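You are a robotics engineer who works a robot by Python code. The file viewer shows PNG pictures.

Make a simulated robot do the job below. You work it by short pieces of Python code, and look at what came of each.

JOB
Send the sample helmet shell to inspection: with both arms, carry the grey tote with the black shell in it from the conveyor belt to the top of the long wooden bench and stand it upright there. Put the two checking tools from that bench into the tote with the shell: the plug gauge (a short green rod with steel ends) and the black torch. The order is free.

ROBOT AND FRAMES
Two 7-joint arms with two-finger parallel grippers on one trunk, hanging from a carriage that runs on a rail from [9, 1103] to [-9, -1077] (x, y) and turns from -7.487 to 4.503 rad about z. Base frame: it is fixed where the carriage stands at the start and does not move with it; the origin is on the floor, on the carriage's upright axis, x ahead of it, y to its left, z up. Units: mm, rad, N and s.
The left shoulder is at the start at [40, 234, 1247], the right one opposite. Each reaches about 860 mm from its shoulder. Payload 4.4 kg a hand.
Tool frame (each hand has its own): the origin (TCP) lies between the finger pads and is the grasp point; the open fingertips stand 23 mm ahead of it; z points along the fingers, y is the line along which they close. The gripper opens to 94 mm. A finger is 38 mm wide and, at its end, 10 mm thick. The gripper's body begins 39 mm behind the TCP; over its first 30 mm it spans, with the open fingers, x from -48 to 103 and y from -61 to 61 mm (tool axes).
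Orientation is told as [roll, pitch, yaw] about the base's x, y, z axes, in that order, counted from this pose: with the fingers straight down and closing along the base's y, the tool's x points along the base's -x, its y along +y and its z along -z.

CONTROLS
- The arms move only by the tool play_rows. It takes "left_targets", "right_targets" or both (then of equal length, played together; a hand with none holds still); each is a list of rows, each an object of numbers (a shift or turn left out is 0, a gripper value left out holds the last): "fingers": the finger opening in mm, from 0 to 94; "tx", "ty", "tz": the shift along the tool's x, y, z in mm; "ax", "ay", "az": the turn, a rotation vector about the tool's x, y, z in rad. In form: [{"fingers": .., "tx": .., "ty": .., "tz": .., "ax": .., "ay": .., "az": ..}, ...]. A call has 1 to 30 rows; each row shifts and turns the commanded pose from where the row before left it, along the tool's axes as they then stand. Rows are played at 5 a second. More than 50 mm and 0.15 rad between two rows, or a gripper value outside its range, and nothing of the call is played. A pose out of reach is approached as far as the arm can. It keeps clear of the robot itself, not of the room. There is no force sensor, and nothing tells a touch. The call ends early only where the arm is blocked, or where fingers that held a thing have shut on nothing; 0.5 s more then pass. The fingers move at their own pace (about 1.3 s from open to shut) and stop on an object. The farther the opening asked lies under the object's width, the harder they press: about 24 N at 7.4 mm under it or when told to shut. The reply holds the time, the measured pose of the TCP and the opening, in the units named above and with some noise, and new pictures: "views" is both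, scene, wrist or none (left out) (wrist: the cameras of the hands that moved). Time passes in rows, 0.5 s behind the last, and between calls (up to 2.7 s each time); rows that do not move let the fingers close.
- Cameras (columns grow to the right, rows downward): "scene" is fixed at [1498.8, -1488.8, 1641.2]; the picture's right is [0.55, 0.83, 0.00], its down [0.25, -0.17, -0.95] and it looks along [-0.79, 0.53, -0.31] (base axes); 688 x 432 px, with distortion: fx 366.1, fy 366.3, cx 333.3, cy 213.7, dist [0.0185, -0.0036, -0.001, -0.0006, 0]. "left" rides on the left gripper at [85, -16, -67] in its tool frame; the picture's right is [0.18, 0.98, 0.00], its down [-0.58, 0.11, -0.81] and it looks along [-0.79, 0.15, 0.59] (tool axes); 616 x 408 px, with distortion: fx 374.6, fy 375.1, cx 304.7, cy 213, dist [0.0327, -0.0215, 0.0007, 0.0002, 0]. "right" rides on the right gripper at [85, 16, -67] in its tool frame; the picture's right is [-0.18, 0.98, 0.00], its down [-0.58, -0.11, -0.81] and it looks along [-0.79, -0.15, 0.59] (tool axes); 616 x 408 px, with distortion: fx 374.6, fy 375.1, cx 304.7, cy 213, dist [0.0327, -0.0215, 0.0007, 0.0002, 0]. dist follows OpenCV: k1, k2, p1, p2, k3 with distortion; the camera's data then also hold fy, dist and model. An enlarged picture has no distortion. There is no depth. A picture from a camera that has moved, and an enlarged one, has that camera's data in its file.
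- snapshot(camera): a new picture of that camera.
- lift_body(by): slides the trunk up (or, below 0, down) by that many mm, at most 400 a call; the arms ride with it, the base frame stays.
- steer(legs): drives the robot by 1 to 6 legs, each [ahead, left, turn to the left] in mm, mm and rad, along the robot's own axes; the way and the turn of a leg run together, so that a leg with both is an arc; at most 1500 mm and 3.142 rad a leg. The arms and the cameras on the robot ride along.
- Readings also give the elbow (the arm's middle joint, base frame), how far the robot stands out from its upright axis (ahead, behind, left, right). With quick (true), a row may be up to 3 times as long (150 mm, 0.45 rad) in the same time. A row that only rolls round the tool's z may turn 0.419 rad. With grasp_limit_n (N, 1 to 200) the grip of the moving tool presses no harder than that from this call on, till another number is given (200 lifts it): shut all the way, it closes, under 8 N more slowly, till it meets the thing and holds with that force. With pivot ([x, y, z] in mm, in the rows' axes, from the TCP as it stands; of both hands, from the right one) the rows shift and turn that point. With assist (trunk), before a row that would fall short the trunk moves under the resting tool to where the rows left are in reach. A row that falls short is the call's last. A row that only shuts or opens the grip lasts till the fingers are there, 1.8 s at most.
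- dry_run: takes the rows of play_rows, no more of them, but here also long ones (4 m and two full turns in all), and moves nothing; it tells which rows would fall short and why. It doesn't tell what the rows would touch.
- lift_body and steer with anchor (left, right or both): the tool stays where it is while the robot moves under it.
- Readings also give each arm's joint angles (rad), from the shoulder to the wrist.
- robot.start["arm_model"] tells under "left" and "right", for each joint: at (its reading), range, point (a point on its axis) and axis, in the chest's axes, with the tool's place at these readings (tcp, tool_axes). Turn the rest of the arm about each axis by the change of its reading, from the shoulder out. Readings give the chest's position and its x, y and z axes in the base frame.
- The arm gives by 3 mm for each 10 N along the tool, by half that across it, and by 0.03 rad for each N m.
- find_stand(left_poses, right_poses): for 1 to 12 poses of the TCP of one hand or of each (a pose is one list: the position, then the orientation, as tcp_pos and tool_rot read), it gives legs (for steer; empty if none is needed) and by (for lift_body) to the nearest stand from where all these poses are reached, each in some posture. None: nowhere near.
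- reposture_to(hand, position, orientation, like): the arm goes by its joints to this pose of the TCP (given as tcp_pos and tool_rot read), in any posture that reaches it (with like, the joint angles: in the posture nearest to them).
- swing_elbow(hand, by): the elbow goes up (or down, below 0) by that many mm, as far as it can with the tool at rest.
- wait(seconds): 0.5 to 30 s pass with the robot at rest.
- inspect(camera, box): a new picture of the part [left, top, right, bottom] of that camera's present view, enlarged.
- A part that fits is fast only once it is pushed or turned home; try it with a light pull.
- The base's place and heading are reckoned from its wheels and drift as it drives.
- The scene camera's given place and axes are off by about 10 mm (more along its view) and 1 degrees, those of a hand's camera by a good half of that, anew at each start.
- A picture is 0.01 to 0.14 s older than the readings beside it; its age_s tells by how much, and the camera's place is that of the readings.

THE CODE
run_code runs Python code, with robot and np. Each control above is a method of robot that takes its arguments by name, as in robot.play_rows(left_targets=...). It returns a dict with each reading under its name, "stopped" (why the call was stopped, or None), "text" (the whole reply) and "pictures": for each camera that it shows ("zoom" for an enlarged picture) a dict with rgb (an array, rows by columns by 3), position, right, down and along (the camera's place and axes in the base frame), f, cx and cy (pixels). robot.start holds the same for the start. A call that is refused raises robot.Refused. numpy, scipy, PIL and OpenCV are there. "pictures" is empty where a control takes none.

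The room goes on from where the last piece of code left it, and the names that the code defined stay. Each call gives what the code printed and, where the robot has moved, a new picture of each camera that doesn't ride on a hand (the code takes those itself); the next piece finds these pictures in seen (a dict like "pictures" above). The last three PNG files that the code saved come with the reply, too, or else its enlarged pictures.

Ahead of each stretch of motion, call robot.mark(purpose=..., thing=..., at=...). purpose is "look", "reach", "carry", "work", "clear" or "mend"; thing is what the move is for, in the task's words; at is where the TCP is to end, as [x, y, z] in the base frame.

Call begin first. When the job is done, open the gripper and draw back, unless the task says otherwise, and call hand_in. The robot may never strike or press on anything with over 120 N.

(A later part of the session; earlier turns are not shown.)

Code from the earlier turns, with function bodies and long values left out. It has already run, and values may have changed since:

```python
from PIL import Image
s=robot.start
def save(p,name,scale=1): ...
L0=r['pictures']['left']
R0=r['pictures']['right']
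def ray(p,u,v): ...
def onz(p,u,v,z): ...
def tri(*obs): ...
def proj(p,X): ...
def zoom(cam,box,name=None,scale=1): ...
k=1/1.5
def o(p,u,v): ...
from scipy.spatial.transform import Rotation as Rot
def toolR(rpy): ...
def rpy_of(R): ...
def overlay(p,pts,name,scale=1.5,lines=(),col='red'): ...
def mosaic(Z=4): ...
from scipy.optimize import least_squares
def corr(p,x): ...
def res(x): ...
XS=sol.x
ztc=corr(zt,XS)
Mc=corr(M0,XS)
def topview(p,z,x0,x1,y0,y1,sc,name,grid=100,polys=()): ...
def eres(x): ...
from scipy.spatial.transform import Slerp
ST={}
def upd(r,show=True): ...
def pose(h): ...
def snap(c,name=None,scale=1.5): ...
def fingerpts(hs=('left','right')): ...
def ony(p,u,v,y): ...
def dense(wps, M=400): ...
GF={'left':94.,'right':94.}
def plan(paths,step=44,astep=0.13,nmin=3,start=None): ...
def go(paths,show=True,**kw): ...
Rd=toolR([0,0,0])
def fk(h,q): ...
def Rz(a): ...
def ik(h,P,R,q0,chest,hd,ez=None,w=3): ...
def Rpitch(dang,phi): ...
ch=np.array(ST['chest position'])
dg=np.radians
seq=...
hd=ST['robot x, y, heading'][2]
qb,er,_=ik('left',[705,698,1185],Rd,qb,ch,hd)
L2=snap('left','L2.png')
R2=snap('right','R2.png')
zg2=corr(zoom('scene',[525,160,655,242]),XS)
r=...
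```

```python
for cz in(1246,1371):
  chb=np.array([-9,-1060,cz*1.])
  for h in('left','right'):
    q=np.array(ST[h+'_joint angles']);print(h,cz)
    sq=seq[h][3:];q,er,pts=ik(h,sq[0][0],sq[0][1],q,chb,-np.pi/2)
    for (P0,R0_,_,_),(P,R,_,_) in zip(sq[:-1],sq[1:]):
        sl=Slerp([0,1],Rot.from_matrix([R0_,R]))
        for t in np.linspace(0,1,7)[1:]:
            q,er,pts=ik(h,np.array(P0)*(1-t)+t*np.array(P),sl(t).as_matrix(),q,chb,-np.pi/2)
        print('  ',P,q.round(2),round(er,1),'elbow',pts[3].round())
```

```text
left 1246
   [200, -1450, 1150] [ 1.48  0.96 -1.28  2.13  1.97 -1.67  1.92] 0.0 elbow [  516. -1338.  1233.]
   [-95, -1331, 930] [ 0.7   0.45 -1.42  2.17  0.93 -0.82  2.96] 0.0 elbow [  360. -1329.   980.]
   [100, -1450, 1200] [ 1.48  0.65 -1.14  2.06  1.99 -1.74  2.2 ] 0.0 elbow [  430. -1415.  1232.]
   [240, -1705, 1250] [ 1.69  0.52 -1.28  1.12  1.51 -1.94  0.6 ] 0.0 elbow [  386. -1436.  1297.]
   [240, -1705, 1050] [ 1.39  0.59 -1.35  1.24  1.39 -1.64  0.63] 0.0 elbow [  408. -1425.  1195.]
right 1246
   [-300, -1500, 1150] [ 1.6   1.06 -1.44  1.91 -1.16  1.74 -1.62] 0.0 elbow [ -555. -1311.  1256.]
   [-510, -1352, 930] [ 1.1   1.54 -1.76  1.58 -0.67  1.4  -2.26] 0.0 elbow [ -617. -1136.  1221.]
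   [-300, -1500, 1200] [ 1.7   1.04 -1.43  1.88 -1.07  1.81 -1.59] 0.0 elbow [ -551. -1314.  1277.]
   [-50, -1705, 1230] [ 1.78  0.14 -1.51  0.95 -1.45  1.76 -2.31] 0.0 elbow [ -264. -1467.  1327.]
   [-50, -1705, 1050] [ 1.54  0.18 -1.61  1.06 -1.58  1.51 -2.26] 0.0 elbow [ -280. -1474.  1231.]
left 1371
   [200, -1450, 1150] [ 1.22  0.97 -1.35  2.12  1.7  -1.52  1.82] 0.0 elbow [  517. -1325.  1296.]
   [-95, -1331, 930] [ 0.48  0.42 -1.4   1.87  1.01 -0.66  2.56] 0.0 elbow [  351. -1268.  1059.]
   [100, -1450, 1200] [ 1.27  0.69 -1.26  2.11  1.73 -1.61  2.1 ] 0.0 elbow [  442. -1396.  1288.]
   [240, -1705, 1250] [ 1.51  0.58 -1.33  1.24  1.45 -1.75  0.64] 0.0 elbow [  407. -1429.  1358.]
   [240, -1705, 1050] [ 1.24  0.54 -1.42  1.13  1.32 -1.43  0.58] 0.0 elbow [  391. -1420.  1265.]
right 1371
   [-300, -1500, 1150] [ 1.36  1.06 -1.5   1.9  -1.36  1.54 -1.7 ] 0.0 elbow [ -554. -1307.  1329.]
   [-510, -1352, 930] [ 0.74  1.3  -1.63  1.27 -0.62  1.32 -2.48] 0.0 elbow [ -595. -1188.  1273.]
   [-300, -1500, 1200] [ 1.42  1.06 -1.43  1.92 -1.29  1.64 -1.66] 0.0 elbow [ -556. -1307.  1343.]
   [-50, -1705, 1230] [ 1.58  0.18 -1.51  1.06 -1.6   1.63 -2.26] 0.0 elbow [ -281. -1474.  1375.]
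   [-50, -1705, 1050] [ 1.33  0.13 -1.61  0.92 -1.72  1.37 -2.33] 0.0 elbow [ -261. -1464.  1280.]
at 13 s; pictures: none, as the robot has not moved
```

```python
robot.mark(purpose='carry',thing='grey tote with the black shell',at=[-98,-1613,1069])
r=upd(robot.lift_body(by=125))
L4=snap('left','L3.png',1);R4=snap('right','R3.png',1)
zg4=corr(zoom('scene',[510,150,680,265],'zg.png',1.5),XS)
```

```text
time: 15.3
left_tcp_pos: [710.2, 698.3, 1161.8]
left_tool_rot: [0.002, -0.002, -0.001]
left_finger_gap: 0.2
left_joint angles: [1.457, 0.274, -1.407, 0.785, 1.396, -1.587, 0.487]
left_elbow: [408.6, 823.2, 1321.7]
right_tcp_pos: [708.5, 306.8, 1165.0]
right_tool_rot: [-0.008, -0.002, -0.004]
right_finger_gap: 0.0
right_joint angles: [1.518, 0.367, -1.574, 0.859, -1.6, 1.525, -2.634]
right_elbow: [406.8, 177.5, 1344.3]
trunk travel left (down, up): [-498.0, 272.0]
robot x, y, heading: [2.5, 510.6, 0.01]
stands out: [760.0, 94.0, 381.0, 407.0]
chest position: [2.6, 512.3, 1360.1]
chest axes: [[0.9999, 0.0121, -0.0001], [-0.0121, 0.9999, 0.0], [0.0001, 0.0, 1.0]]
stopped: the held thing left the tool; the commanded pose is now the measured one
at 15 s; pictures: scene, L3.png, R3.png, zg.png
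```

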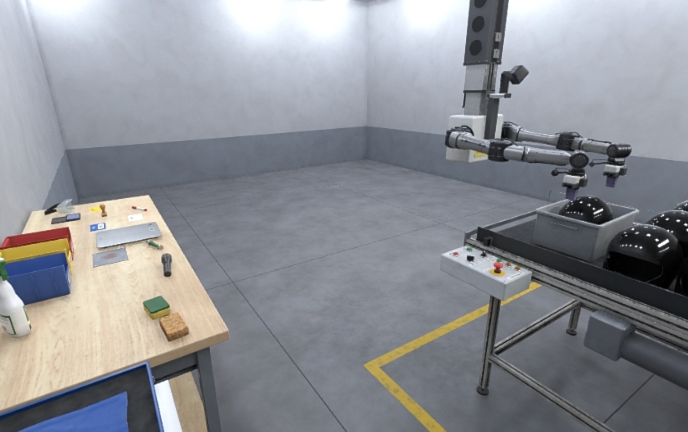

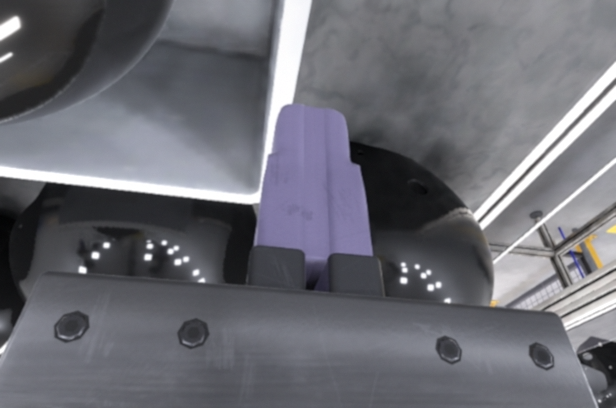

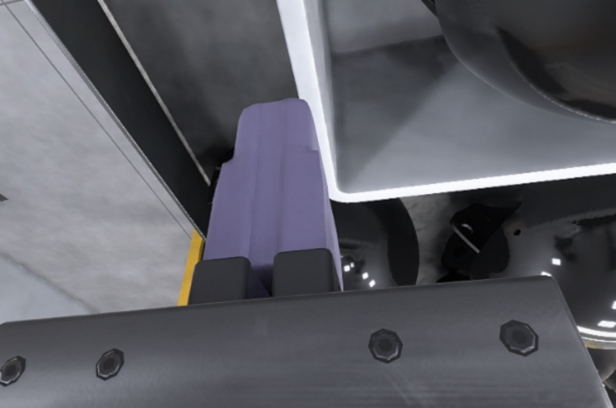

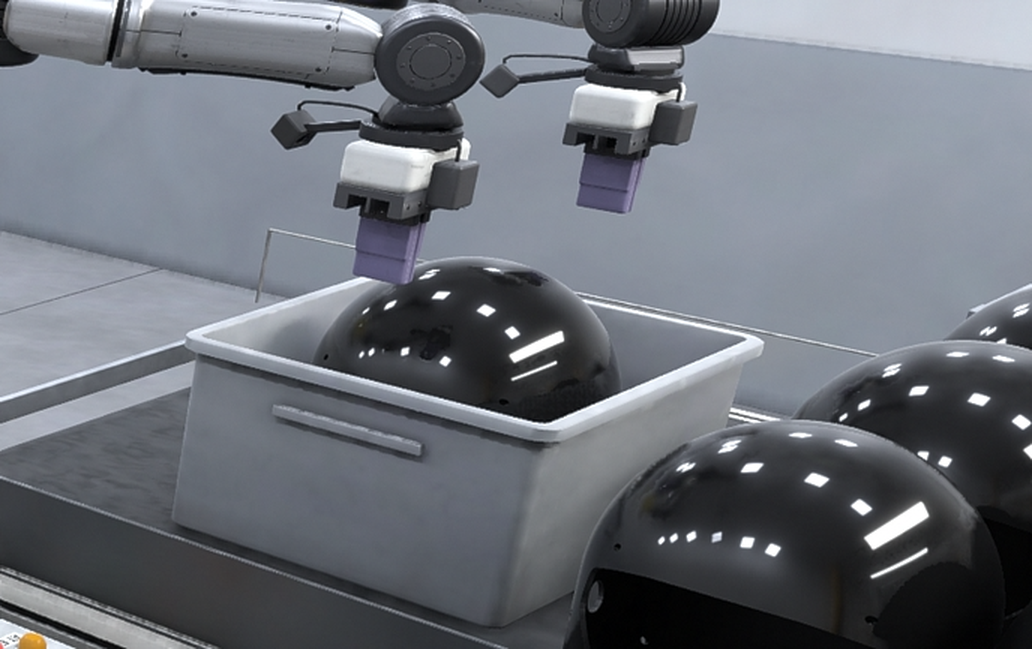

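```python
GF.update(left=0,right=0)
topview(L4,1053,640,900,560,760,3,'a.png',20)
topview(R4,1053,640,900,250,450,3,'b.png',20)
a=Image.open('a.png');b=Image.open('b.png');c=Image.new('RGB',(a.width*2,a.height));c.paste(a,(0,0));c.paste(b,(a.width,0));c.save('ab.png')
zt4=corr(zoom('scene',[525,185,655,267]),XS);topview(zt4,1052,500,920,250,780,1.6,'top3.png',50)
zz=corr(zoom('scene',[528,200,588,250],'zz.png',1.5),XS)
for h,qs in(('right',([1.501,0.365,-1.555,0.862,-1.609,1.518,-2.623],ST['right_joint angles'])),('left',([1.445,0.274,-1.4,0.78,1.395,-1.576,0.475],ST['left_joint angles']))):
    for q in qs: p,R,_=fk(h,q);print(h,p.round(1),rpy_of(R).round(3))
```

```text
right [ 700.7 -210.  -204.1] [ 0.006 -0.    -0.021]
right [ 701.5 -214.4 -197.8] [-0.007 -0.    -0.015]
left [ 707.8  177.3 -205.7] [-0.008 -0.001 -0.02 ]
left [ 707.7  177.3 -199. ] [ 0.003 -0.001 -0.014]
at 15 s; pictures: ab.png, top3.png, zz.png
```

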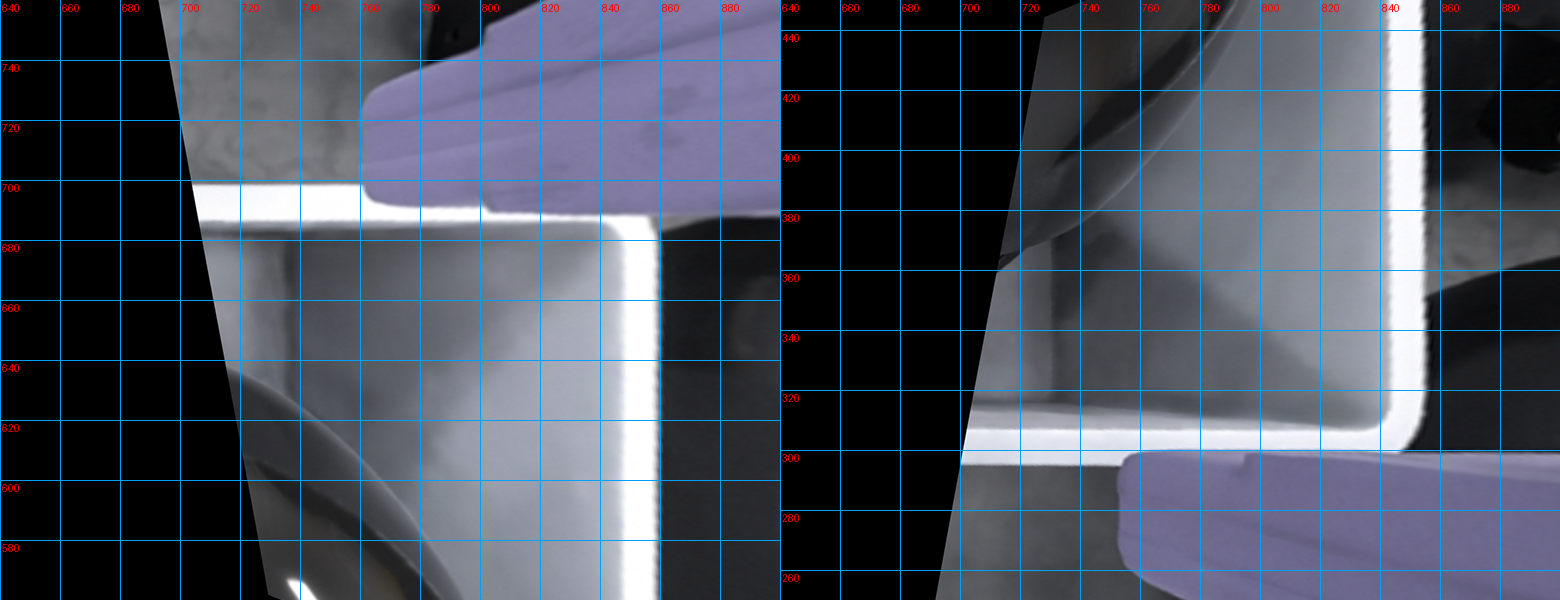

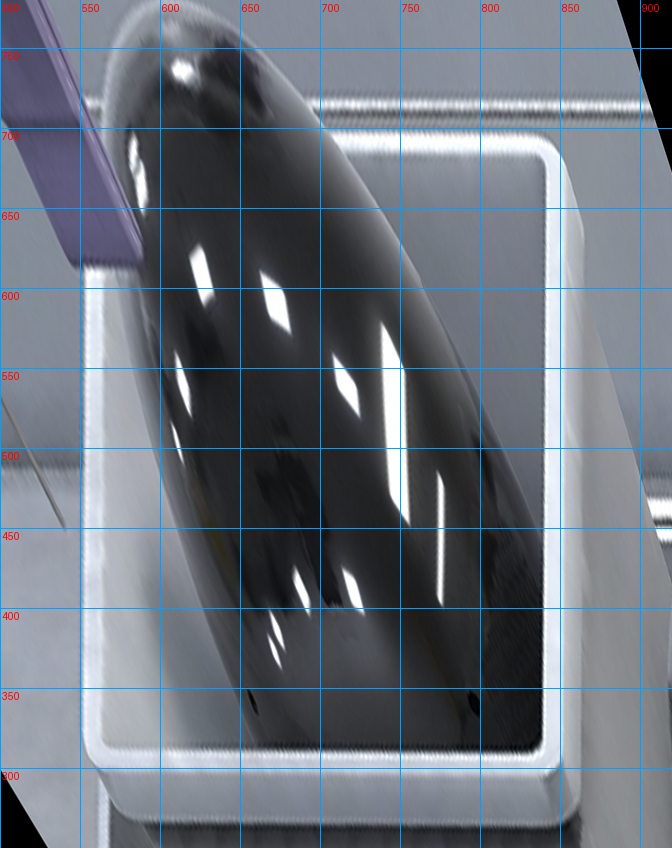

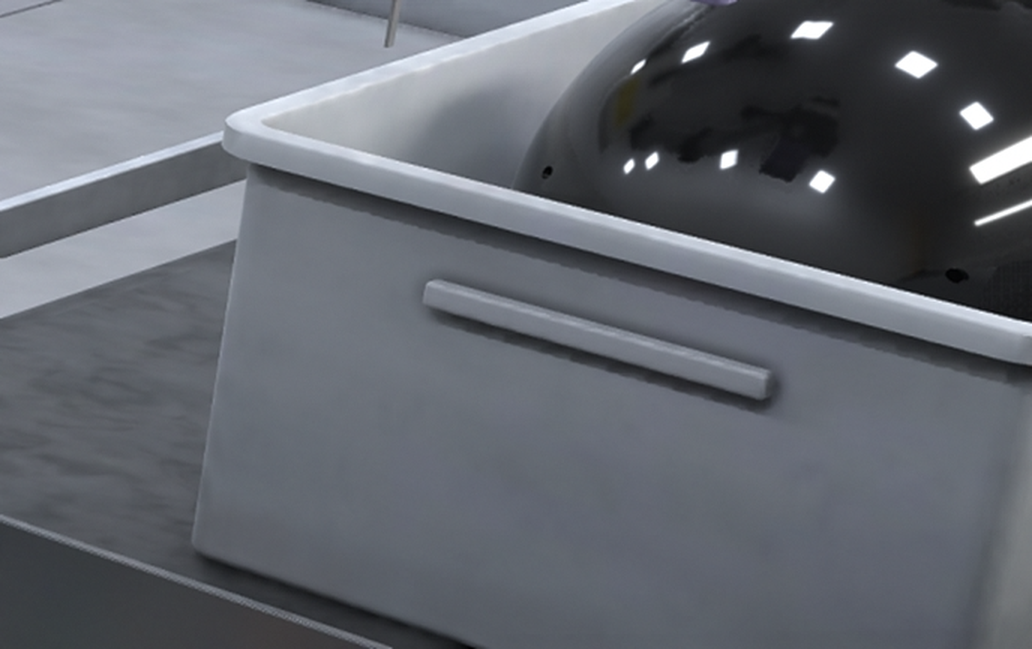

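```python
def U(u,v): return ((u+.5)/1.5-.5,(v+.5)/1.5-.5)
def hcorr(p,x):
    B_=np.stack([p['right'],p['down'],p['along']],1);q=dict(p);Bn=B_@Rot.from_rotvec(x[:3]).as_matrix()
    q.update(right=Bn[:,0],down=Bn[:,1],along=Bn[:,2],position=np.array(p['position'])+B_@x[3:6]);return q
def totool(p,P,R):
    q=dict(p);q['position']=R.T@(p['position']-P)
    for k_ in('right','down','along'): q[k_]=R.T@p[k_]
    return q
LT=totool(L0,np.array(s['left_tcp_pos']),toolR(s['left_tool_rot']));RT=totool(R0,np.array(s['right_tcp_pos']),toolR(s['right_tool_rot']))
LT['position']=np.array([85,-16,-67.]);RT['position']=np.array([85,16,-67.])
# edge observations: (picture, cam, axis, offset, pixels)
E=[('L2','l','y',200,[(483,0),(428,255)]),('L2','l','y',188,[(446,0),(403,255)]),('L2','l','x',150,[(0,238),(245,268),(375,283)]),
('R2','r','y',-200,[(433,0),(486,255)]),('R2','r','y',-188,[(470,0),(509,250)]),('R2','r','x',150,[(545,281),(680,264),(920,234)]),
('L3','l','y',200,[(633,0),(465,410)]),('L3','l','y',188,[(513,0),(432,350)]),
('R3','r','y',-200,[(212,0),(430,430)]),('R3','r','y',-188,[(338,0),(440,290)]),
('R1','r','x',150,[(262,287),(655,241)]),('R1','r','y',200,[(735,0),(716,100)]),('R1','r','y',-200,[(0,80),(118,215)]),
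('zl','l','y',-200,[(145,300),(154,510)]),('zl','l','x',150,[(200,541),(620,578)]),('zl','l','x',-138,[(200,274),(670,334)]),
('zr','r','x',150,[(810,533),(920,522)]),('zr','r','y',-188,[(812,478),(920,275)])]
names=['L2','R2','L3','R3','R1','zl','zr','L1'];PIC={n:globals()[n] for n in names}
FO={'l':[((19,-47,23),(216,121)),((-19,-47,23),(242,255)),((19,47,23),(698,194)),((-19,47,23),(622,303)),((19,0,23),(468,159))],
    'r':[((19,-47,23),(177,191)),((-19,-47,23),(263,302)),((19,47,23),(677,107)),((19,-25.8,23),(279,175)),((-19,-25.8,23),(344,292)),((19,25.8,23),(555,128)),((19,6.7,23),(448,146)),((19,0,23),(413,151))]}
PTS=[[('L1','l',(649,106)),('M',(1352+928,1327))],[('L0','l',(17,66)),('M',(1352+644,1042))],[('L0','l',(55,149)),('M',(1352+717,1072))],[('zr','r',(815,152)),('zt',(432,350))]]
def linedist(p,u,v,A,e):
    o_,d=ray(p,u,v);n=np.cross(e,A-o_);n/=np.linalg.norm(n);return d@n
def bres(x):
    XC={'l':x[:6],'r':x[6:12]};T=x[12:16];r=[];N=x[16:].reshape(-1,6)
    cam=lambda n,c: corr(hcorr(PIC[n] if n in PIC else L0,XC[c]),N[names.index(n if n in names else 'zl')])
    ex=Rz(T[3])[:,0];ey=Rz(T[3])[:,1]
    for n,c,a,off,px in E:
        p=cam(n,c)
        for u,v in px: r.append(linedist(p,*U(u,v),T[:3]+off*(ex if a=='x' else ey),ey if a=='x' else ex)/(0.008 if n in('L3','R3') else 0.003))
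    for a,off,px in(('y',-200,[(130,203),(590,324)]),('x',150,[(640,322),(900,211)]),('x',-150,[(120,183),(385,99)]),('y',200,[(680,143),(880,189)])):
        for u,v in px: r.append(linedist(ztc,*U(u,v),T[:3]+off*(ex if a=='x' else ey),ey if a=='x' else ex)/0.0012)
    for c,T_ in(('l',LT),('r',RT)):
        p=hcorr(T_,XC[c])
        for X,uv in FO[c]: r+=list((proj(p,X)[0]-U(*uv))/3)
    for (n,c,uv),(m,uv2) in PTS:
        o2,d2=ray(Mc,*uv2) if m=='M' else ray(ztc,*U(*uv2))
        r.append(linedist(cam(n,c),*U(*uv),o2,d2)/0.005)
    for c in 'lr': r+=list(XC[c][:3]/0.011)+list(XC[c][3:]/5)
    r+=list((N/[.002,.002,.002,1,1,1]).ravel())
    return np.array(r)
x0=np.r_[np.zeros(12),708,503,1053,0,np.zeros(6*len(names))]
sb=least_squares(bres,x0,x_scale=np.r_[([.01]*3+[3]*3)*2,3,3,3,.01,([.002]*3+[1]*3)*len(names)],loss='soft_l1')
np.set_printoptions(suppress=True,linewidth=160)
XL,XR=sb.x[:6],sb.x[6:12];print(XL.round(4),XR.round(4),sb.x[12:16].round(3));print(bres(sb.x).round(1))
L4c=hcorr(L4,XL);R4c=hcorr(R4,XR);zr_=sb.x[14]
print([onz(L4c,u,v,zr_).round(1) for u,v in((311,0),(294,100),(0,176),(250,203))],[onz(R4c,u,v,zr_).round(1) for u,v in((277,0),(297,95),(345,202),(615,172))])
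```

```text
[ 0.0111 -0.0052  0.002   1.2896  0.0563 -1.2439] [ 0.0086  0.0027  0.0054  4.3215 -0.4464  4.3783] [ 707.143  506.527 1051.473   -0.009]
[  0.4   0.    0.   -0.7  -0.3  -0.3   0.3   0.    0.3  -0.4  -0.2  -0.    0.    0.   -0.9  -0.3   0.4   1.6   0.5   0.   -0.6   0.3  -0.1  -0.1  -0.5   0.9
  -0.2  -0.1  -0.    0.    0.7   0.4  -0.3  -0.1   0.4  -0.1   0.4  -0.3   0.   -0.5   0.1   0.2   0.2   0.3   0.8  -0.1   0.3  -0.4   0.3   1.2  -0.6  -0.4
  -0.5   0.5   0.7  -0.1   0.1  -0.4   0.7   1.1   0.   -0.1   0.1  -0.5   0.8   1.   -0.6  -0.   -0.3  -0.1  -0.4   0.1 -70.3  -0.2  -0.2  -0.3   1.   -0.5
   0.2   0.3   0.   -0.2   0.8   0.2   0.5   0.9  -0.1   0.9   0.1   0.2   0.1  -0.2   0.   -0.2   0.2  -0.    0.    0.    0.5   0.   -0.   -0.   -0.1  -0.
  -0.3   0.3  -0.   -0.   -0.   -0.   -0.1   0.2   0.1   0.3  -0.1  -0.1  -0.   -0.4  -0.   -0.3  -0.1  -0.1  -0.1   0.2  -0.1  -0.   -0.1   0.   -0.1  -0.
  -0.2   0.3   0.   -0.1  -0.1  -0. ]
[array([ 701.7,  698.5, 1051.5]), array([ 755.7,  699.2, 1051.5]), array([ 854.9,  507.7, 1051.5]), array([ 854.6,  680.4, 1051.5])] [array([ 701.9,  300.9, 1051.5]), array([ 752.1,  299.5, 1051.5]), array([ 852.2,  315.8, 1051.5]), array([ 853.6,  499. , 1051.5])]
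at 15 s; pictures: none, as the robot has not moved
```

```python
PTS=PTS[1:]
sb=least_squares(bres,x0,x_scale=np.r_[([.01]*3+[3]*3)*2,3,3,3,.01,([.002]*3+[1]*3)*len(names)],loss='soft_l1')
XL,XR=sb.x[:6],sb.x[6:12];print(XL.round(4),XR.round(4),sb.x[12:16].round(3))
L4c=hcorr(L4,XL);R4c=hcorr(R4,XR);zr_=sb.x[14]
def pair(fs,name):
    ims=[Image.open(f) for f in fs];c=Image.new('RGB',(sum(i.width for i in ims),max(i.height for i in ims)));x=0
    for i in ims: c.paste(i,(x,0));x+=i.width
    import os
    for f in fs: os.remove(f)
    c.save(name)
topview(L4c,zr_,680,880,640,740,3.5,'a.png',10);topview(R4c,zr_,680,880,260,360,3.5,'b.png',10);pair(['a.png','b.png'],'ab.png')
al=dg(45);RL=toolR([-al,0,-.005]);RR=toolR([al,0,-.005])
TC=np.array([703.5,500,1051.5])
gl=TC+[1,202.5,3];gr=TC+[-1,-202.5,3]
reg={'left':[(gl-RL[:,2]*75,RL,42),(gl-RL[:,2]*45,RL,42),(gl,RL,42)],'right':[(gr-RR[:,2]*75,RR,42),(gr-RR[:,2]*45,RR,42),(gr,RR,42)]}
rows,ps=plan(reg,step=30)
print(np.c_[ps['right'][0].round(),[rpy_of(R)[0].round(2) for R in ps['right'][1]],ps['right'][2].round()])
for h,R in(('left',RL),('right',RR)):
    for d in([0,0,120],[-150,100,0],[0,0,-95]):
        t=R.T@d;rows[h+'_targets'].append(dict(tx=t[0],ty=t[1],tz=t[2]))
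print(robot.dry_run(**rows)['text'])
ch=np.array(ST['chest position'])
for h,g,R in(('left',gl,RL),('right',gr,RR)):
    q=np.array(ST[h+'_joint angles'])
    for d in([0,0,0],[0,0,120],[-75,50,120],[-150,100,120],[-150,100,25]):
        q,er,pts=ik(h,g+d,R,q,ch,0.012);print(h,q.round(2),round(er,1),pts[3].round())
```

```text
[ 0.0083 -0.0053  0.0032  1.2639 -0.3302 -1.1561] [ 0.0077  0.0025  0.0057  4.3303 -0.5258  4.3254] [ 707.504  506.517 1051.641   -0.009]
[[ 708.    307.   1165.     -0.01    0.  ]
 [ 708.    303.   1161.      0.04    3.  ]
 [ 707.    295.   1154.      0.15    8.  ]
 [ 706.    286.   1144.      0.27   15.  ]
 [ 705.    278.   1133.      0.4    22.  ]
 [ 704.    271.   1120.      0.53   28.  ]
 [ 703.    267.   1105.      0.66   35.  ]
 [ 703.    274.   1081.      0.77   41.  ]
 [ 702.    289.   1063.      0.78   42.  ]
 [ 702.    298.   1054.      0.79   42.  ]]
right hand would fall short: row 7, 8, 9, 10 (row 7: joint 7 at its end (1 is at the shoulder); short by 21.0 mm and 0.087 rad; another posture of the arm reaches the last pose; with assist the robot looks for a place from which the rows are in reach)
left [ 1.17  0.27 -1.    0.47  1.8  -1.39 -0.03] 0.1 [ 385.  827. 1234.]
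left [ 1.27  0.4  -0.99  0.77  1.81 -1.47  0.25] 0.0 [ 383.  872. 1272.]
left [ 1.13  0.68 -0.96  1.24  1.86 -1.43  0.41] 0.0 [ 322.  967. 1245.]
left [ 1.    0.93 -0.91  1.54  1.93 -1.38  0.45] 0.0 [ 253. 1034. 1245.]
left [ 0.87  0.88 -0.95  1.44  1.89 -1.28  0.3 ] 0.0 [ 246. 1022. 1209.]
right [ 1.03  0.4  -0.75  0.77 -1.56  1.43 -2.98] 18.8 [ 362.  156. 1198.]
right [ 1.18  0.42 -0.74  0.82 -1.52  1.57 -2.88] 0.0 [ 379.  147. 1248.]
right [ 1.    0.54 -0.72  1.34 -1.53  1.49 -2.56] 0.0 [ 339.  107. 1199.]
right [ 0.88  0.58 -0.73  1.69 -1.58  1.41 -2.3 ] 0.0 [ 313.   93. 1173.]
right [ 0.75  0.57 -0.77  1.6  -1.64  1.3  -2.46] 0.0 [ 288.   99. 1136.]
at 15 s; pictures: scene, ab.png
```

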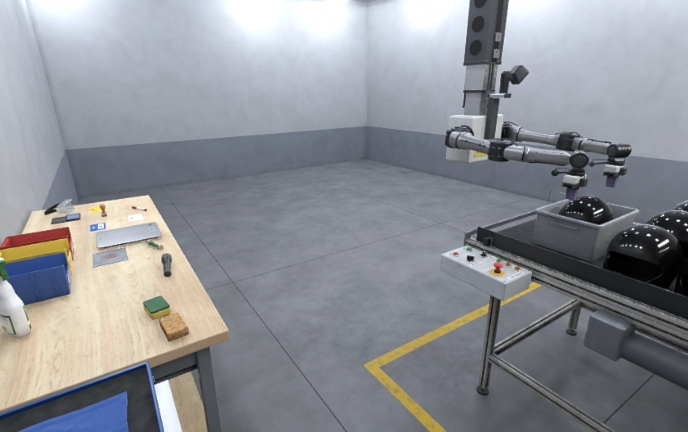

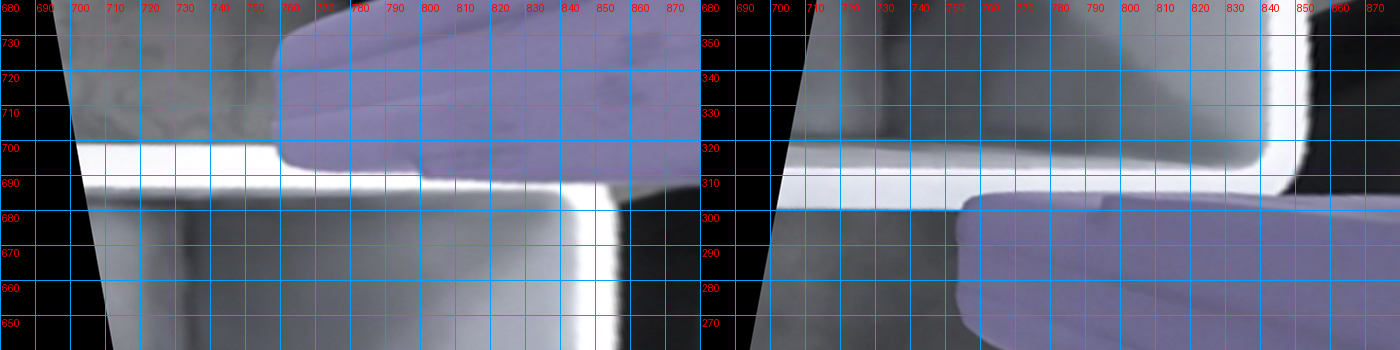

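```python
for a_ in(40,45):
 for cz in(1360,1300,1240,1180,1120):
  out=[]
  for h,g,sg in(('left',gl,-1),('right',gr,1)):
    q=np.array(ST[h+'_joint angles']);R=toolR([sg*dg(a_),0,-.005])
    for t in np.linspace(0,1,5)[1:]:
        q,er,pts=ik(h,g-R[:,2]*25*t,toolR([sg*dg(a_)*t,0,0]),q,np.r_[ch[:2],cz],0.012)
    q2,er2,pts=ik(h,g,R,q,np.r_[ch[:2],cz],0.012)
    out+=[q[6].round(2),round(er,1),q2.round(2),round(er2,1),pts[3].round()]
  print(a_,cz,*out)
```

```text
40 1360 0.07 0.0 [ 1.19  0.29 -1.07  0.53  1.77 -1.37  0.04] 0.0 [ 384.  833. 1237.] -2.98 10.9 [ 1.07  0.4  -0.84  0.74 -1.57  1.41 -2.98] 11.7 [ 368.  159. 1210.]
40 1300 0.2 0.0 [ 1.24  0.37 -1.07  0.7   1.77 -1.41  0.18] 0.0 [ 383.  860. 1196.] -2.97 0.0 [ 1.27  0.48 -1.24  0.76 -1.2   1.35 -2.97] 0.0 [ 381.  137. 1208.]
40 1240 0.29 0.0 [ 1.3   0.4  -1.06  0.79  1.78 -1.47  0.28] 0.0 [ 385.  872. 1161.] -2.89 0.0 [ 1.35  0.51 -1.24  0.84 -1.19  1.4  -2.88] 0.0 [ 382.  125. 1176.]
40 1180 0.35 0.0 [ 1.38  0.41 -1.05  0.81  1.79 -1.53  0.35] 0.0 [ 389.  876. 1129.] -2.83 0.0 [ 1.43  0.52 -1.23  0.87 -1.18  1.47 -2.81] 0.0 [ 385.  121. 1144.]
40 1120 0.39 0.0 [ 1.47  0.4  -1.03  0.79  1.81 -1.61  0.4 ] 0.0 [ 394.  871. 1101.] -2.78 0.0 [ 1.52  0.51 -1.21  0.84 -1.17  1.54 -2.76] 0.0 [ 389.  125. 1115.]
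45 1360 0.0 0.0 [ 1.18  0.28 -1.02  0.47  1.82 -1.39 -0.03] 0.0 [ 385.  827. 1235.] -2.98 18.4 [ 1.03  0.4  -0.74  0.77 -1.57  1.43 -2.98] 18.8 [ 362.  157. 1197.]
45 1300 0.15 0.0 [ 1.22  0.36 -1.03  0.67  1.82 -1.41  0.13] 0.0 [ 381.  859. 1190.] -2.98 1.2 [ 1.13  0.4  -0.76  0.74 -1.52  1.51 -2.98] 0.5 [ 376.  157. 1168.]
45 1240 0.25 0.0 [ 1.28  0.4  -1.02  0.77  1.83 -1.46  0.24] 0.0 [ 383.  873. 1154.] -2.93 0.0 [ 1.32  0.51 -1.19  0.82 -1.14  1.4  -2.92] 0.0 [ 380.  124. 1168.]
45 1180 0.32 0.0 [ 1.36  0.41 -1.01  0.8   1.84 -1.52  0.32] 0.0 [ 387.  878. 1122.] -2.86 0.0 [ 1.41  0.53 -1.18  0.85 -1.13  1.46 -2.84] 0.0 [ 383.  119. 1136.]
45 1120 0.37 0.0 [ 1.45  0.4  -0.99  0.79  1.85 -1.59  0.38] 0.0 [ 392.  875. 1093.] -2.8 0.0 [ 1.5   0.52 -1.17  0.84 -1.12  1.53 -2.78] 0.0 [ 387.  122. 1107.]
at 15 s; pictures: none, as the robot has not moved
```

```python
robot.mark(purpose='mend',thing='grey tote, grip anew under the rim lip',at=[float(x) for x in gr])
r=upd(robot.lift_body(by=-160,anchor='both'))
TC=np.array([703.5,499.7,1051.5])
gl=TC+[1,203,3];gr=TC+[-1,-203,3]
reg={'left':[(gl-RL[:,2]*75,RL,42),(gl-RL[:,2]*45,RL,42),(gl,RL,42)],'right':[(gr-RR[:,2]*75,RR,42),(gr-RR[:,2]*45,RR,42),(gr,RR,42)]}
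rows,ps=plan(reg,step=25)
d=robot.dry_run(**rows);print(d['text'],d.keys())
if 'short' not in d['text']:
    r=go(reg,step=25)
    L5=snap('left','L5.png');R5=snap('right','R5.png')
    zg5=corr(zoom('scene',[515,165,675,265],'zg.png',1.5),XS)
```

```text
time: 18.3
left_tcp_pos: [710.0, 698.4, 1161.9]
left_tool_rot: [0.002, -0.002, -0.001]
left_finger_gap: 0.2
left_joint angles: [1.688, 0.223, -1.349, 0.679, 1.447, -1.813, 0.438]
left_elbow: [405.8, 805.0, 1248.4]
right_tcp_pos: [708.3, 307.3, 1165.0]
right_tool_rot: [-0.008, 0.0, -0.004]
right_finger_gap: 0.0
right_joint angles: [1.74, 0.319, -1.515, 0.759, -1.545, 1.766, -2.683]
right_elbow: [404.9, 194.9, 1262.9]
trunk travel left (down, up): [-338.0, 432.0]
robot x, y, heading: [2.6, 510.6, 0.01]
stands out: [759.0, 94.0, 363.0, 391.0]
chest position: [4.8, 511.9, 1200.4]
chest axes: [[0.9999, 0.012, 0.0002], [-0.012, 0.9999, 0.0], [-0.0002, 0.0, 1.0]]
every row is in reach dict_keys(['stopped', 'text', 'every row is in reach', 'pictures'])
time: 20.7
left_tcp_pos: [703.0, 702.1, 1053.4]
left_tool_rot: [-0.782, 0.005, -0.002]
left_finger_gap: 41.5
left_joint angles: [1.318, 0.414, -0.993, 0.81, 1.82, -1.503, 0.312]
left_elbow: [384.6, 875.4, 1130.7]
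right_tcp_pos: [700.6, 296.1, 1053.1]
right_tool_rot: [0.782, 0.0, -0.002]
right_finger_gap: 41.5
right_joint angles: [1.365, 0.531, -1.168, 0.859, -1.152, 1.443, -2.862]
right_elbow: [380.7, 116.2, 1144.5]
left joints allow a turn about the tool's z of: [3.316, -2.793]
right joints allow a turn about the tool's z of: [6.109, -0.175]
trunk travel left (down, up): [-338.0, 432.0]
robot x, y, heading: [2.6, 510.6, 0.01]
stands out: [754.0, 94.0, 439.0, 474.0]
chest position: [3.8, 512.5, 1202.1]
chest axes: [[0.9999, 0.012, -0.0002], [-0.012, 0.9999, -0.0001], [0.0002, 0.0001, 1.0]]
at 21 s; pictures: scene, L5.png, R5.png, zg.png
```

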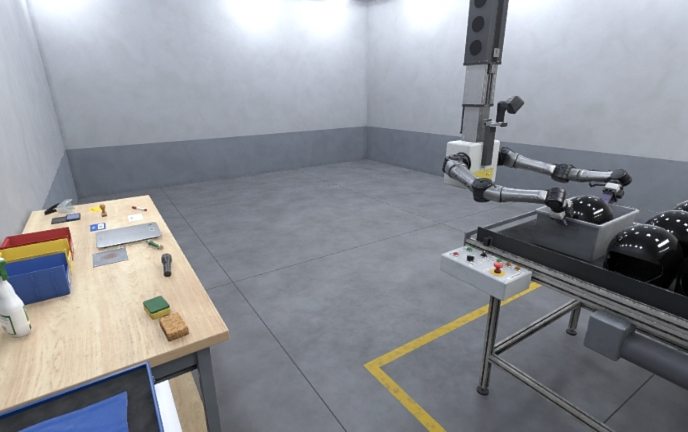

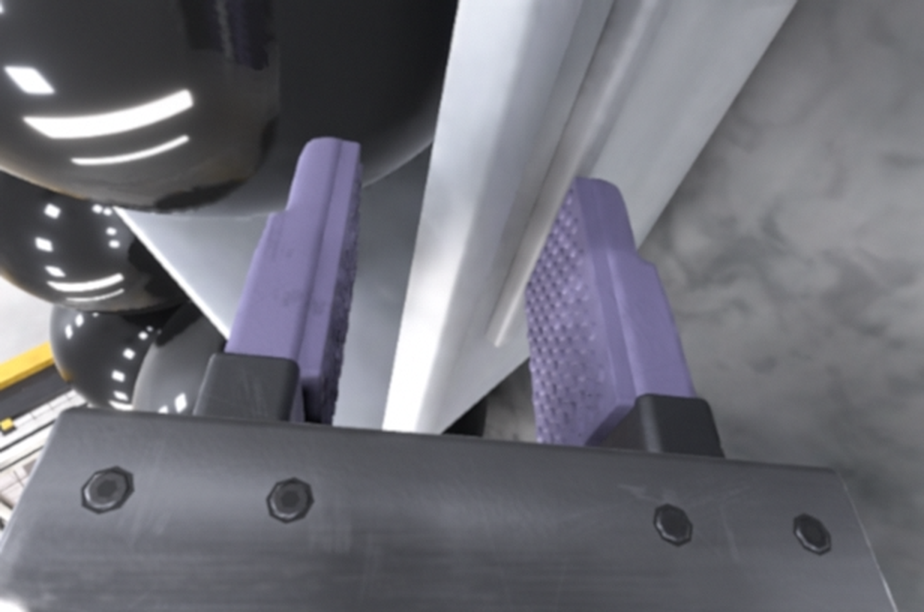

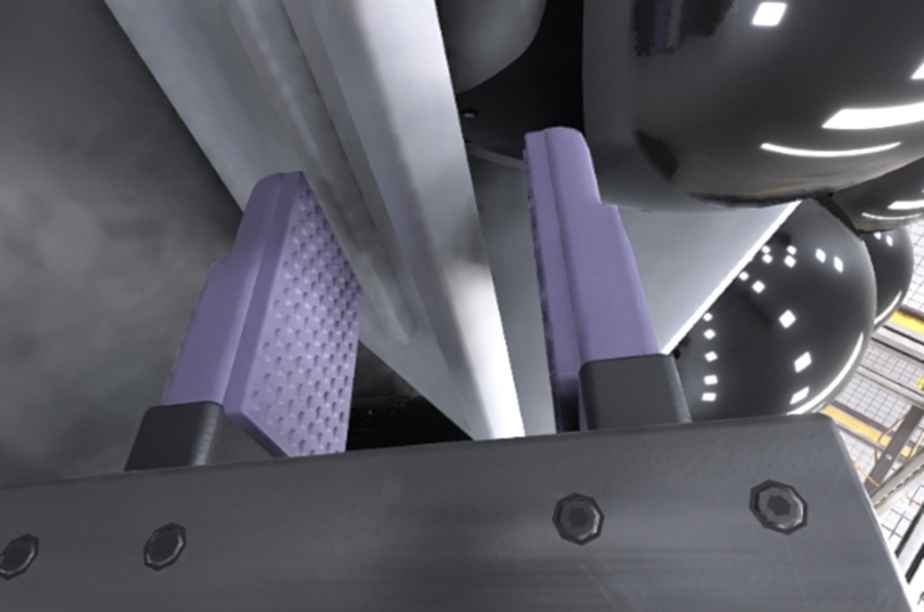

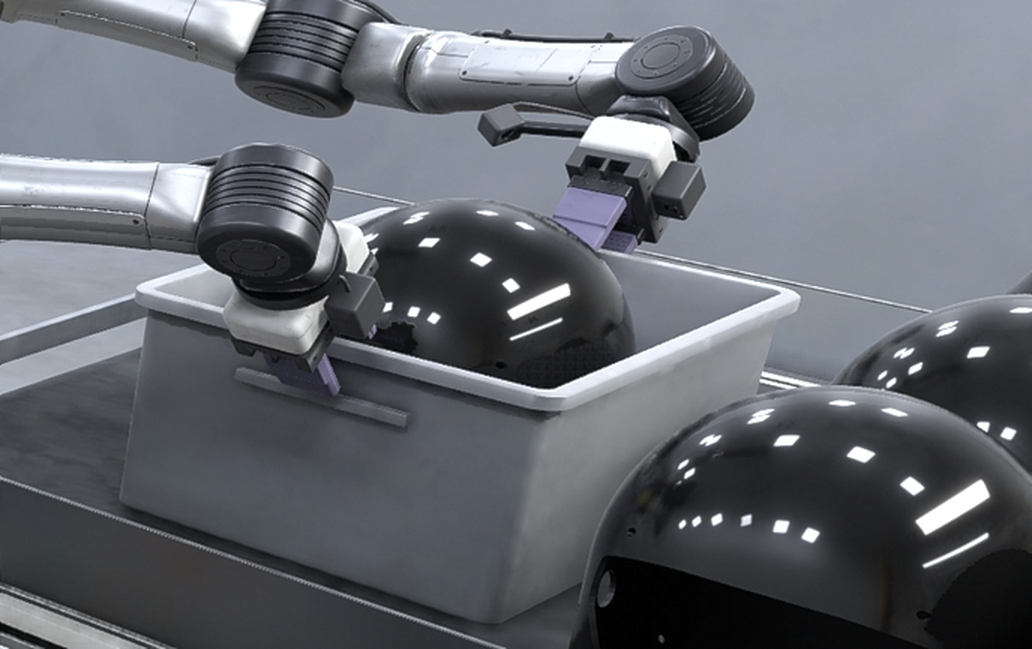

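```python
for n,p,sg in(('a.png',hcorr(L5,XL),1),('b.png',hcorr(R5,XR),-1)):
    ls=[[TC+Rz(-.007)@[x,sg*(200+u),w] for x in(-60,130)] for u,w in((-12,0),(0,0),(0,-10))]
    overlay(p,fingerpts(('left' if sg>0 else 'right',)),n,lines=ls)
```

```text
at 21 s; pictures: a.png, b.png
```

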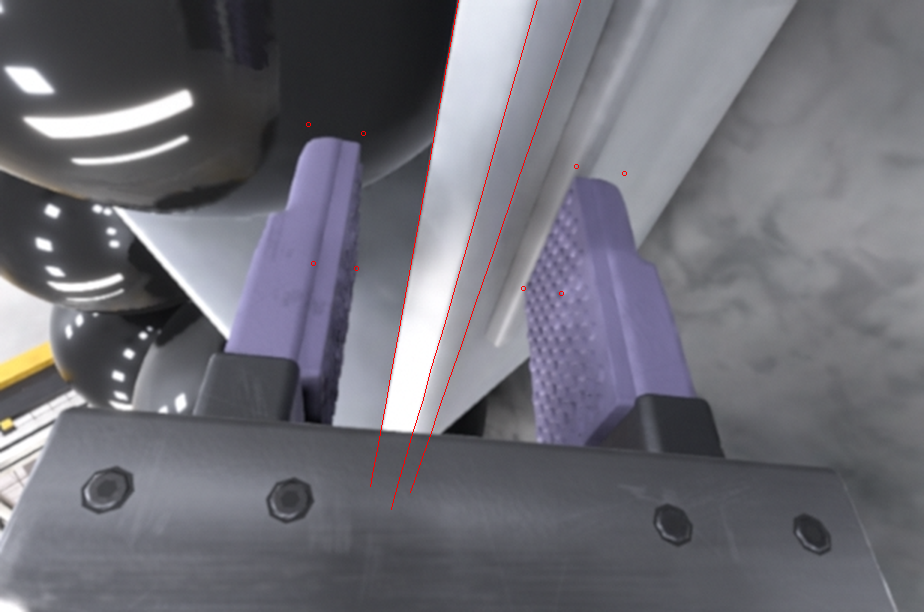

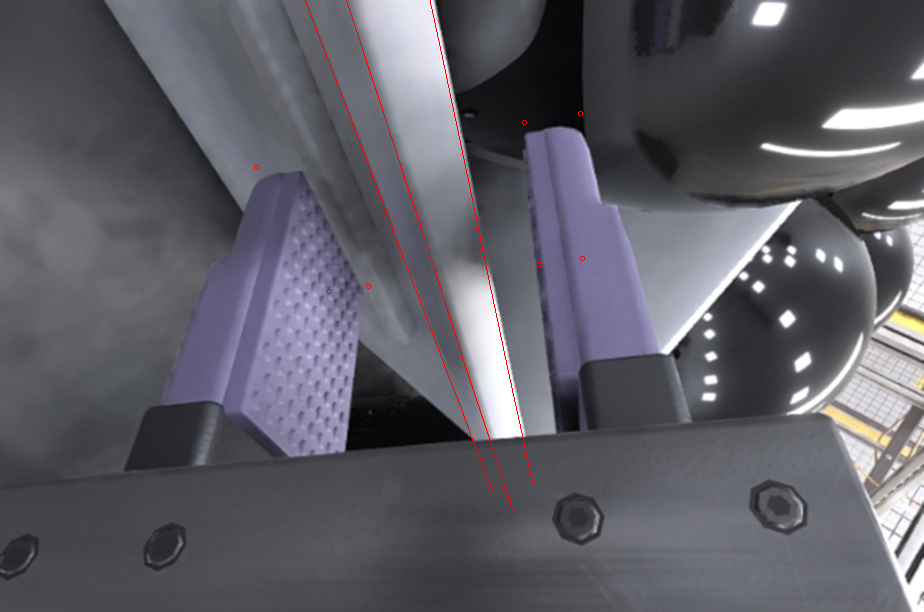

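```python
def wrow(R,d,**kw):
    t=R.T@np.array(d,float);return dict(tx=float(t[0]),ty=float(t[1]),tz=float(t[2]),**kw)
def brief(r): print(r['stopped'],'t',r['time'],'L',r['left_tcp_pos'],r['left_tool_rot'],r['left_finger_gap'],'R',r['right_tcp_pos'],r['right_tool_rot'],r['right_finger_gap'],'chest',r['chest position'])
r=upd(robot.play_rows(left_targets=[wrow(RL,[1,-2.5,0],fingers=30),dict(fingers=0)],right_targets=[wrow(RR,[1.5,2.5,0],fingers=30),dict(fingers=0)]),False);brief(r);GF.update(left=0,right=0)
L6=snap('left','a.png',1);R6=snap('right','b.png',1);pair(['a.png','b.png'],'g1.png')
if r['stopped'] is None and 10<r['left_finger_gap']<22 and 10<r['right_finger_gap']<22:
    robot.mark(purpose='carry',thing='grey tote with the black shell',at=[-107,-1613,1081])
    dz=[3,5,6,6,5]
    r=upd(robot.play_rows(left_targets=[wrow(RL,[0,0,z]) for z in dz],right_targets=[wrow(RR,[0,0,z]) for z in dz]),False);brief(r)
    L7=snap('left','a.png',1);R7=snap('right','b.png',1);pair(['a.png','b.png'],'g2.png')
zg6=corr(zoom('scene',[515,165,675,265],'zg.png',1.5),XS)
```

```text
None t 21.8 L [705.8, 700.3, 1053.7] [-0.787, -0.003, -0.001] 17.2 R [704.2, 299.0, 1053.9] [0.783, 0.001, -0.001] 17.4 chest [4.2, 512.7, 1202.1]
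None t 24.0 L [705.3, 699.4, 1081.0] [-0.784, 0.0, -0.002] 17.2 R [704.8, 298.2, 1078.3] [0.784, 0.006, -0.002] 17.4 chest [2.5, 512.3, 1202.6]
at 24 s; pictures: scene, g1.png, g2.png, zg.png
```

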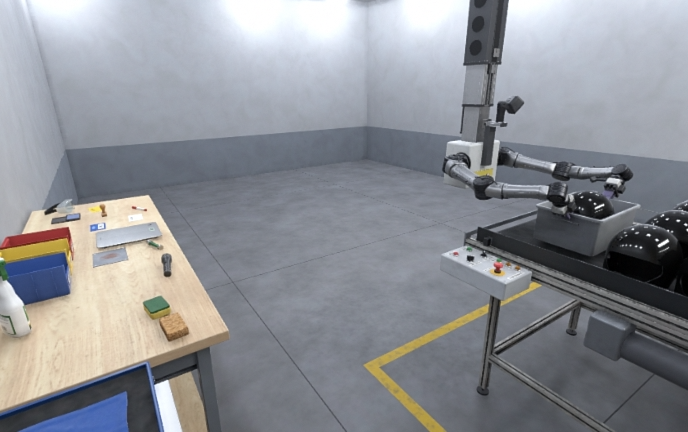

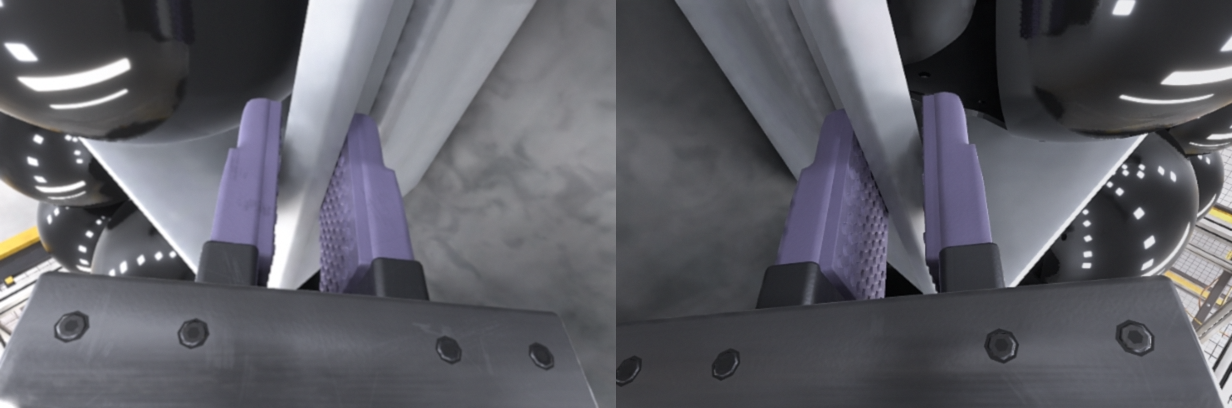

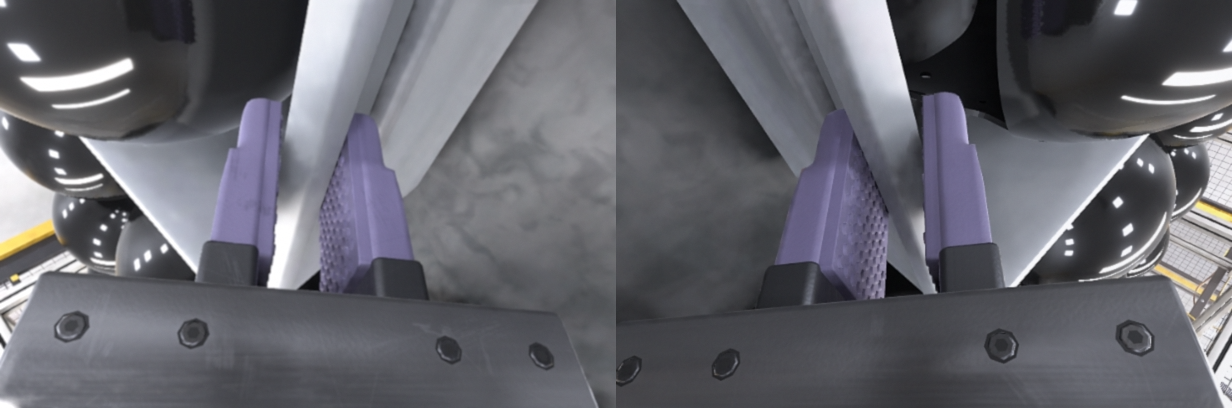

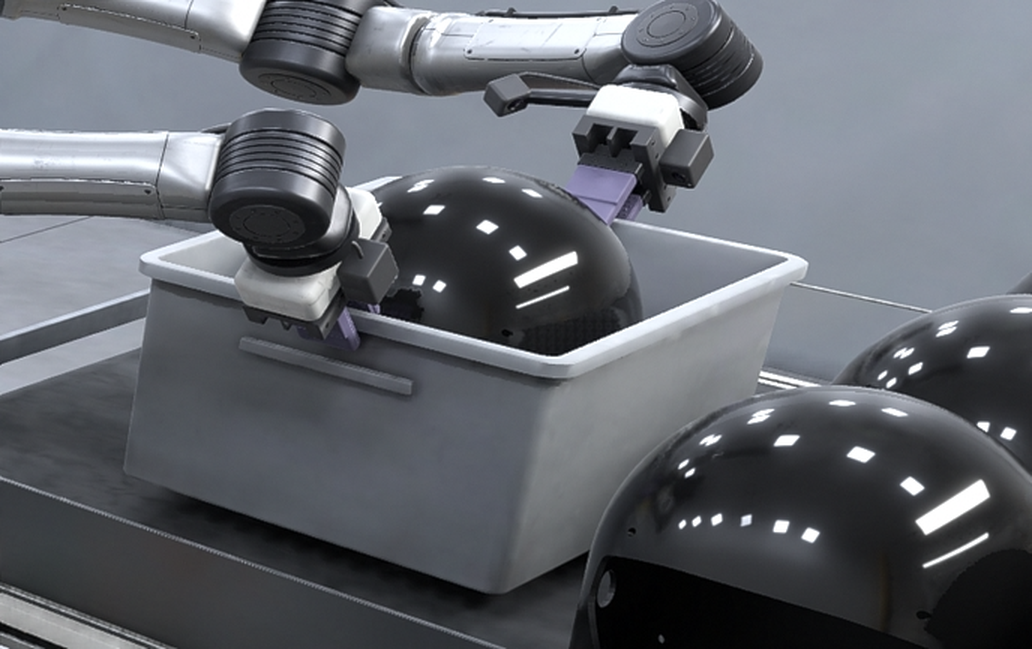

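```python
r=upd(robot.lift_body(by=110),False);brief(r)
def both(d,ctrl=None,step=25,turn=0.,**kw):
    st={h:pose(h) for h in('left','right')};c=(st['left'][0]+st['right'][0])/2;paths={}
    # nominal slants, so that reading noise does not pull the hands apart
    yaw=np.mean([np.arctan2(-st[h][1][1,0],-st[h][1][0,0]) for h in st])
    for h,sg in(('left',-1),('right',1)):
        R=toolR([sg*al,0,yaw]);P=st[h][0];st[h]=(P,R)
        e=Rz(turn)@(P-c)-(P-c)
        paths[h]=([(P+ctrl+e/2,Rz(turn/2)@R,GF[h])] if ctrl is not None else [])+[(P+d+e,Rz(turn)@R,GF[h])]
    r=go(paths,show=False,step=step,start=st,**kw);brief(r);return r
if r['stopped'] is None:
    r=both(np.array([-150,98,0]),ctrl=np.array([-90,30,0]))
L8=snap('left','a.png',1);R8=snap('right','b.png',1);pair(['a.png','b.png'],'g2.png')
zb4=corr(zoom('scene',[0,245,150,345],'zb.png',1.5),XS)
```

```text
None t 26.1 L [703.4, 698.8, 1188.4] [-0.785, 0.003, -0.004] 17.2 R [701.4, 297.8, 1186.8] [0.785, 0.007, -0.002] 17.4 chest [1.9, 512.5, 1308.7]
None t 28.3 L [553.7, 798.3, 1191.3] [-0.787, 0.004, 0.001] 17.2 R [552.9, 395.9, 1188.7] [0.776, 0.0, -0.009] 17.4 chest [2.8, 512.6, 1310.1]
at 28 s; pictures: scene, g2.png, zb.png
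```

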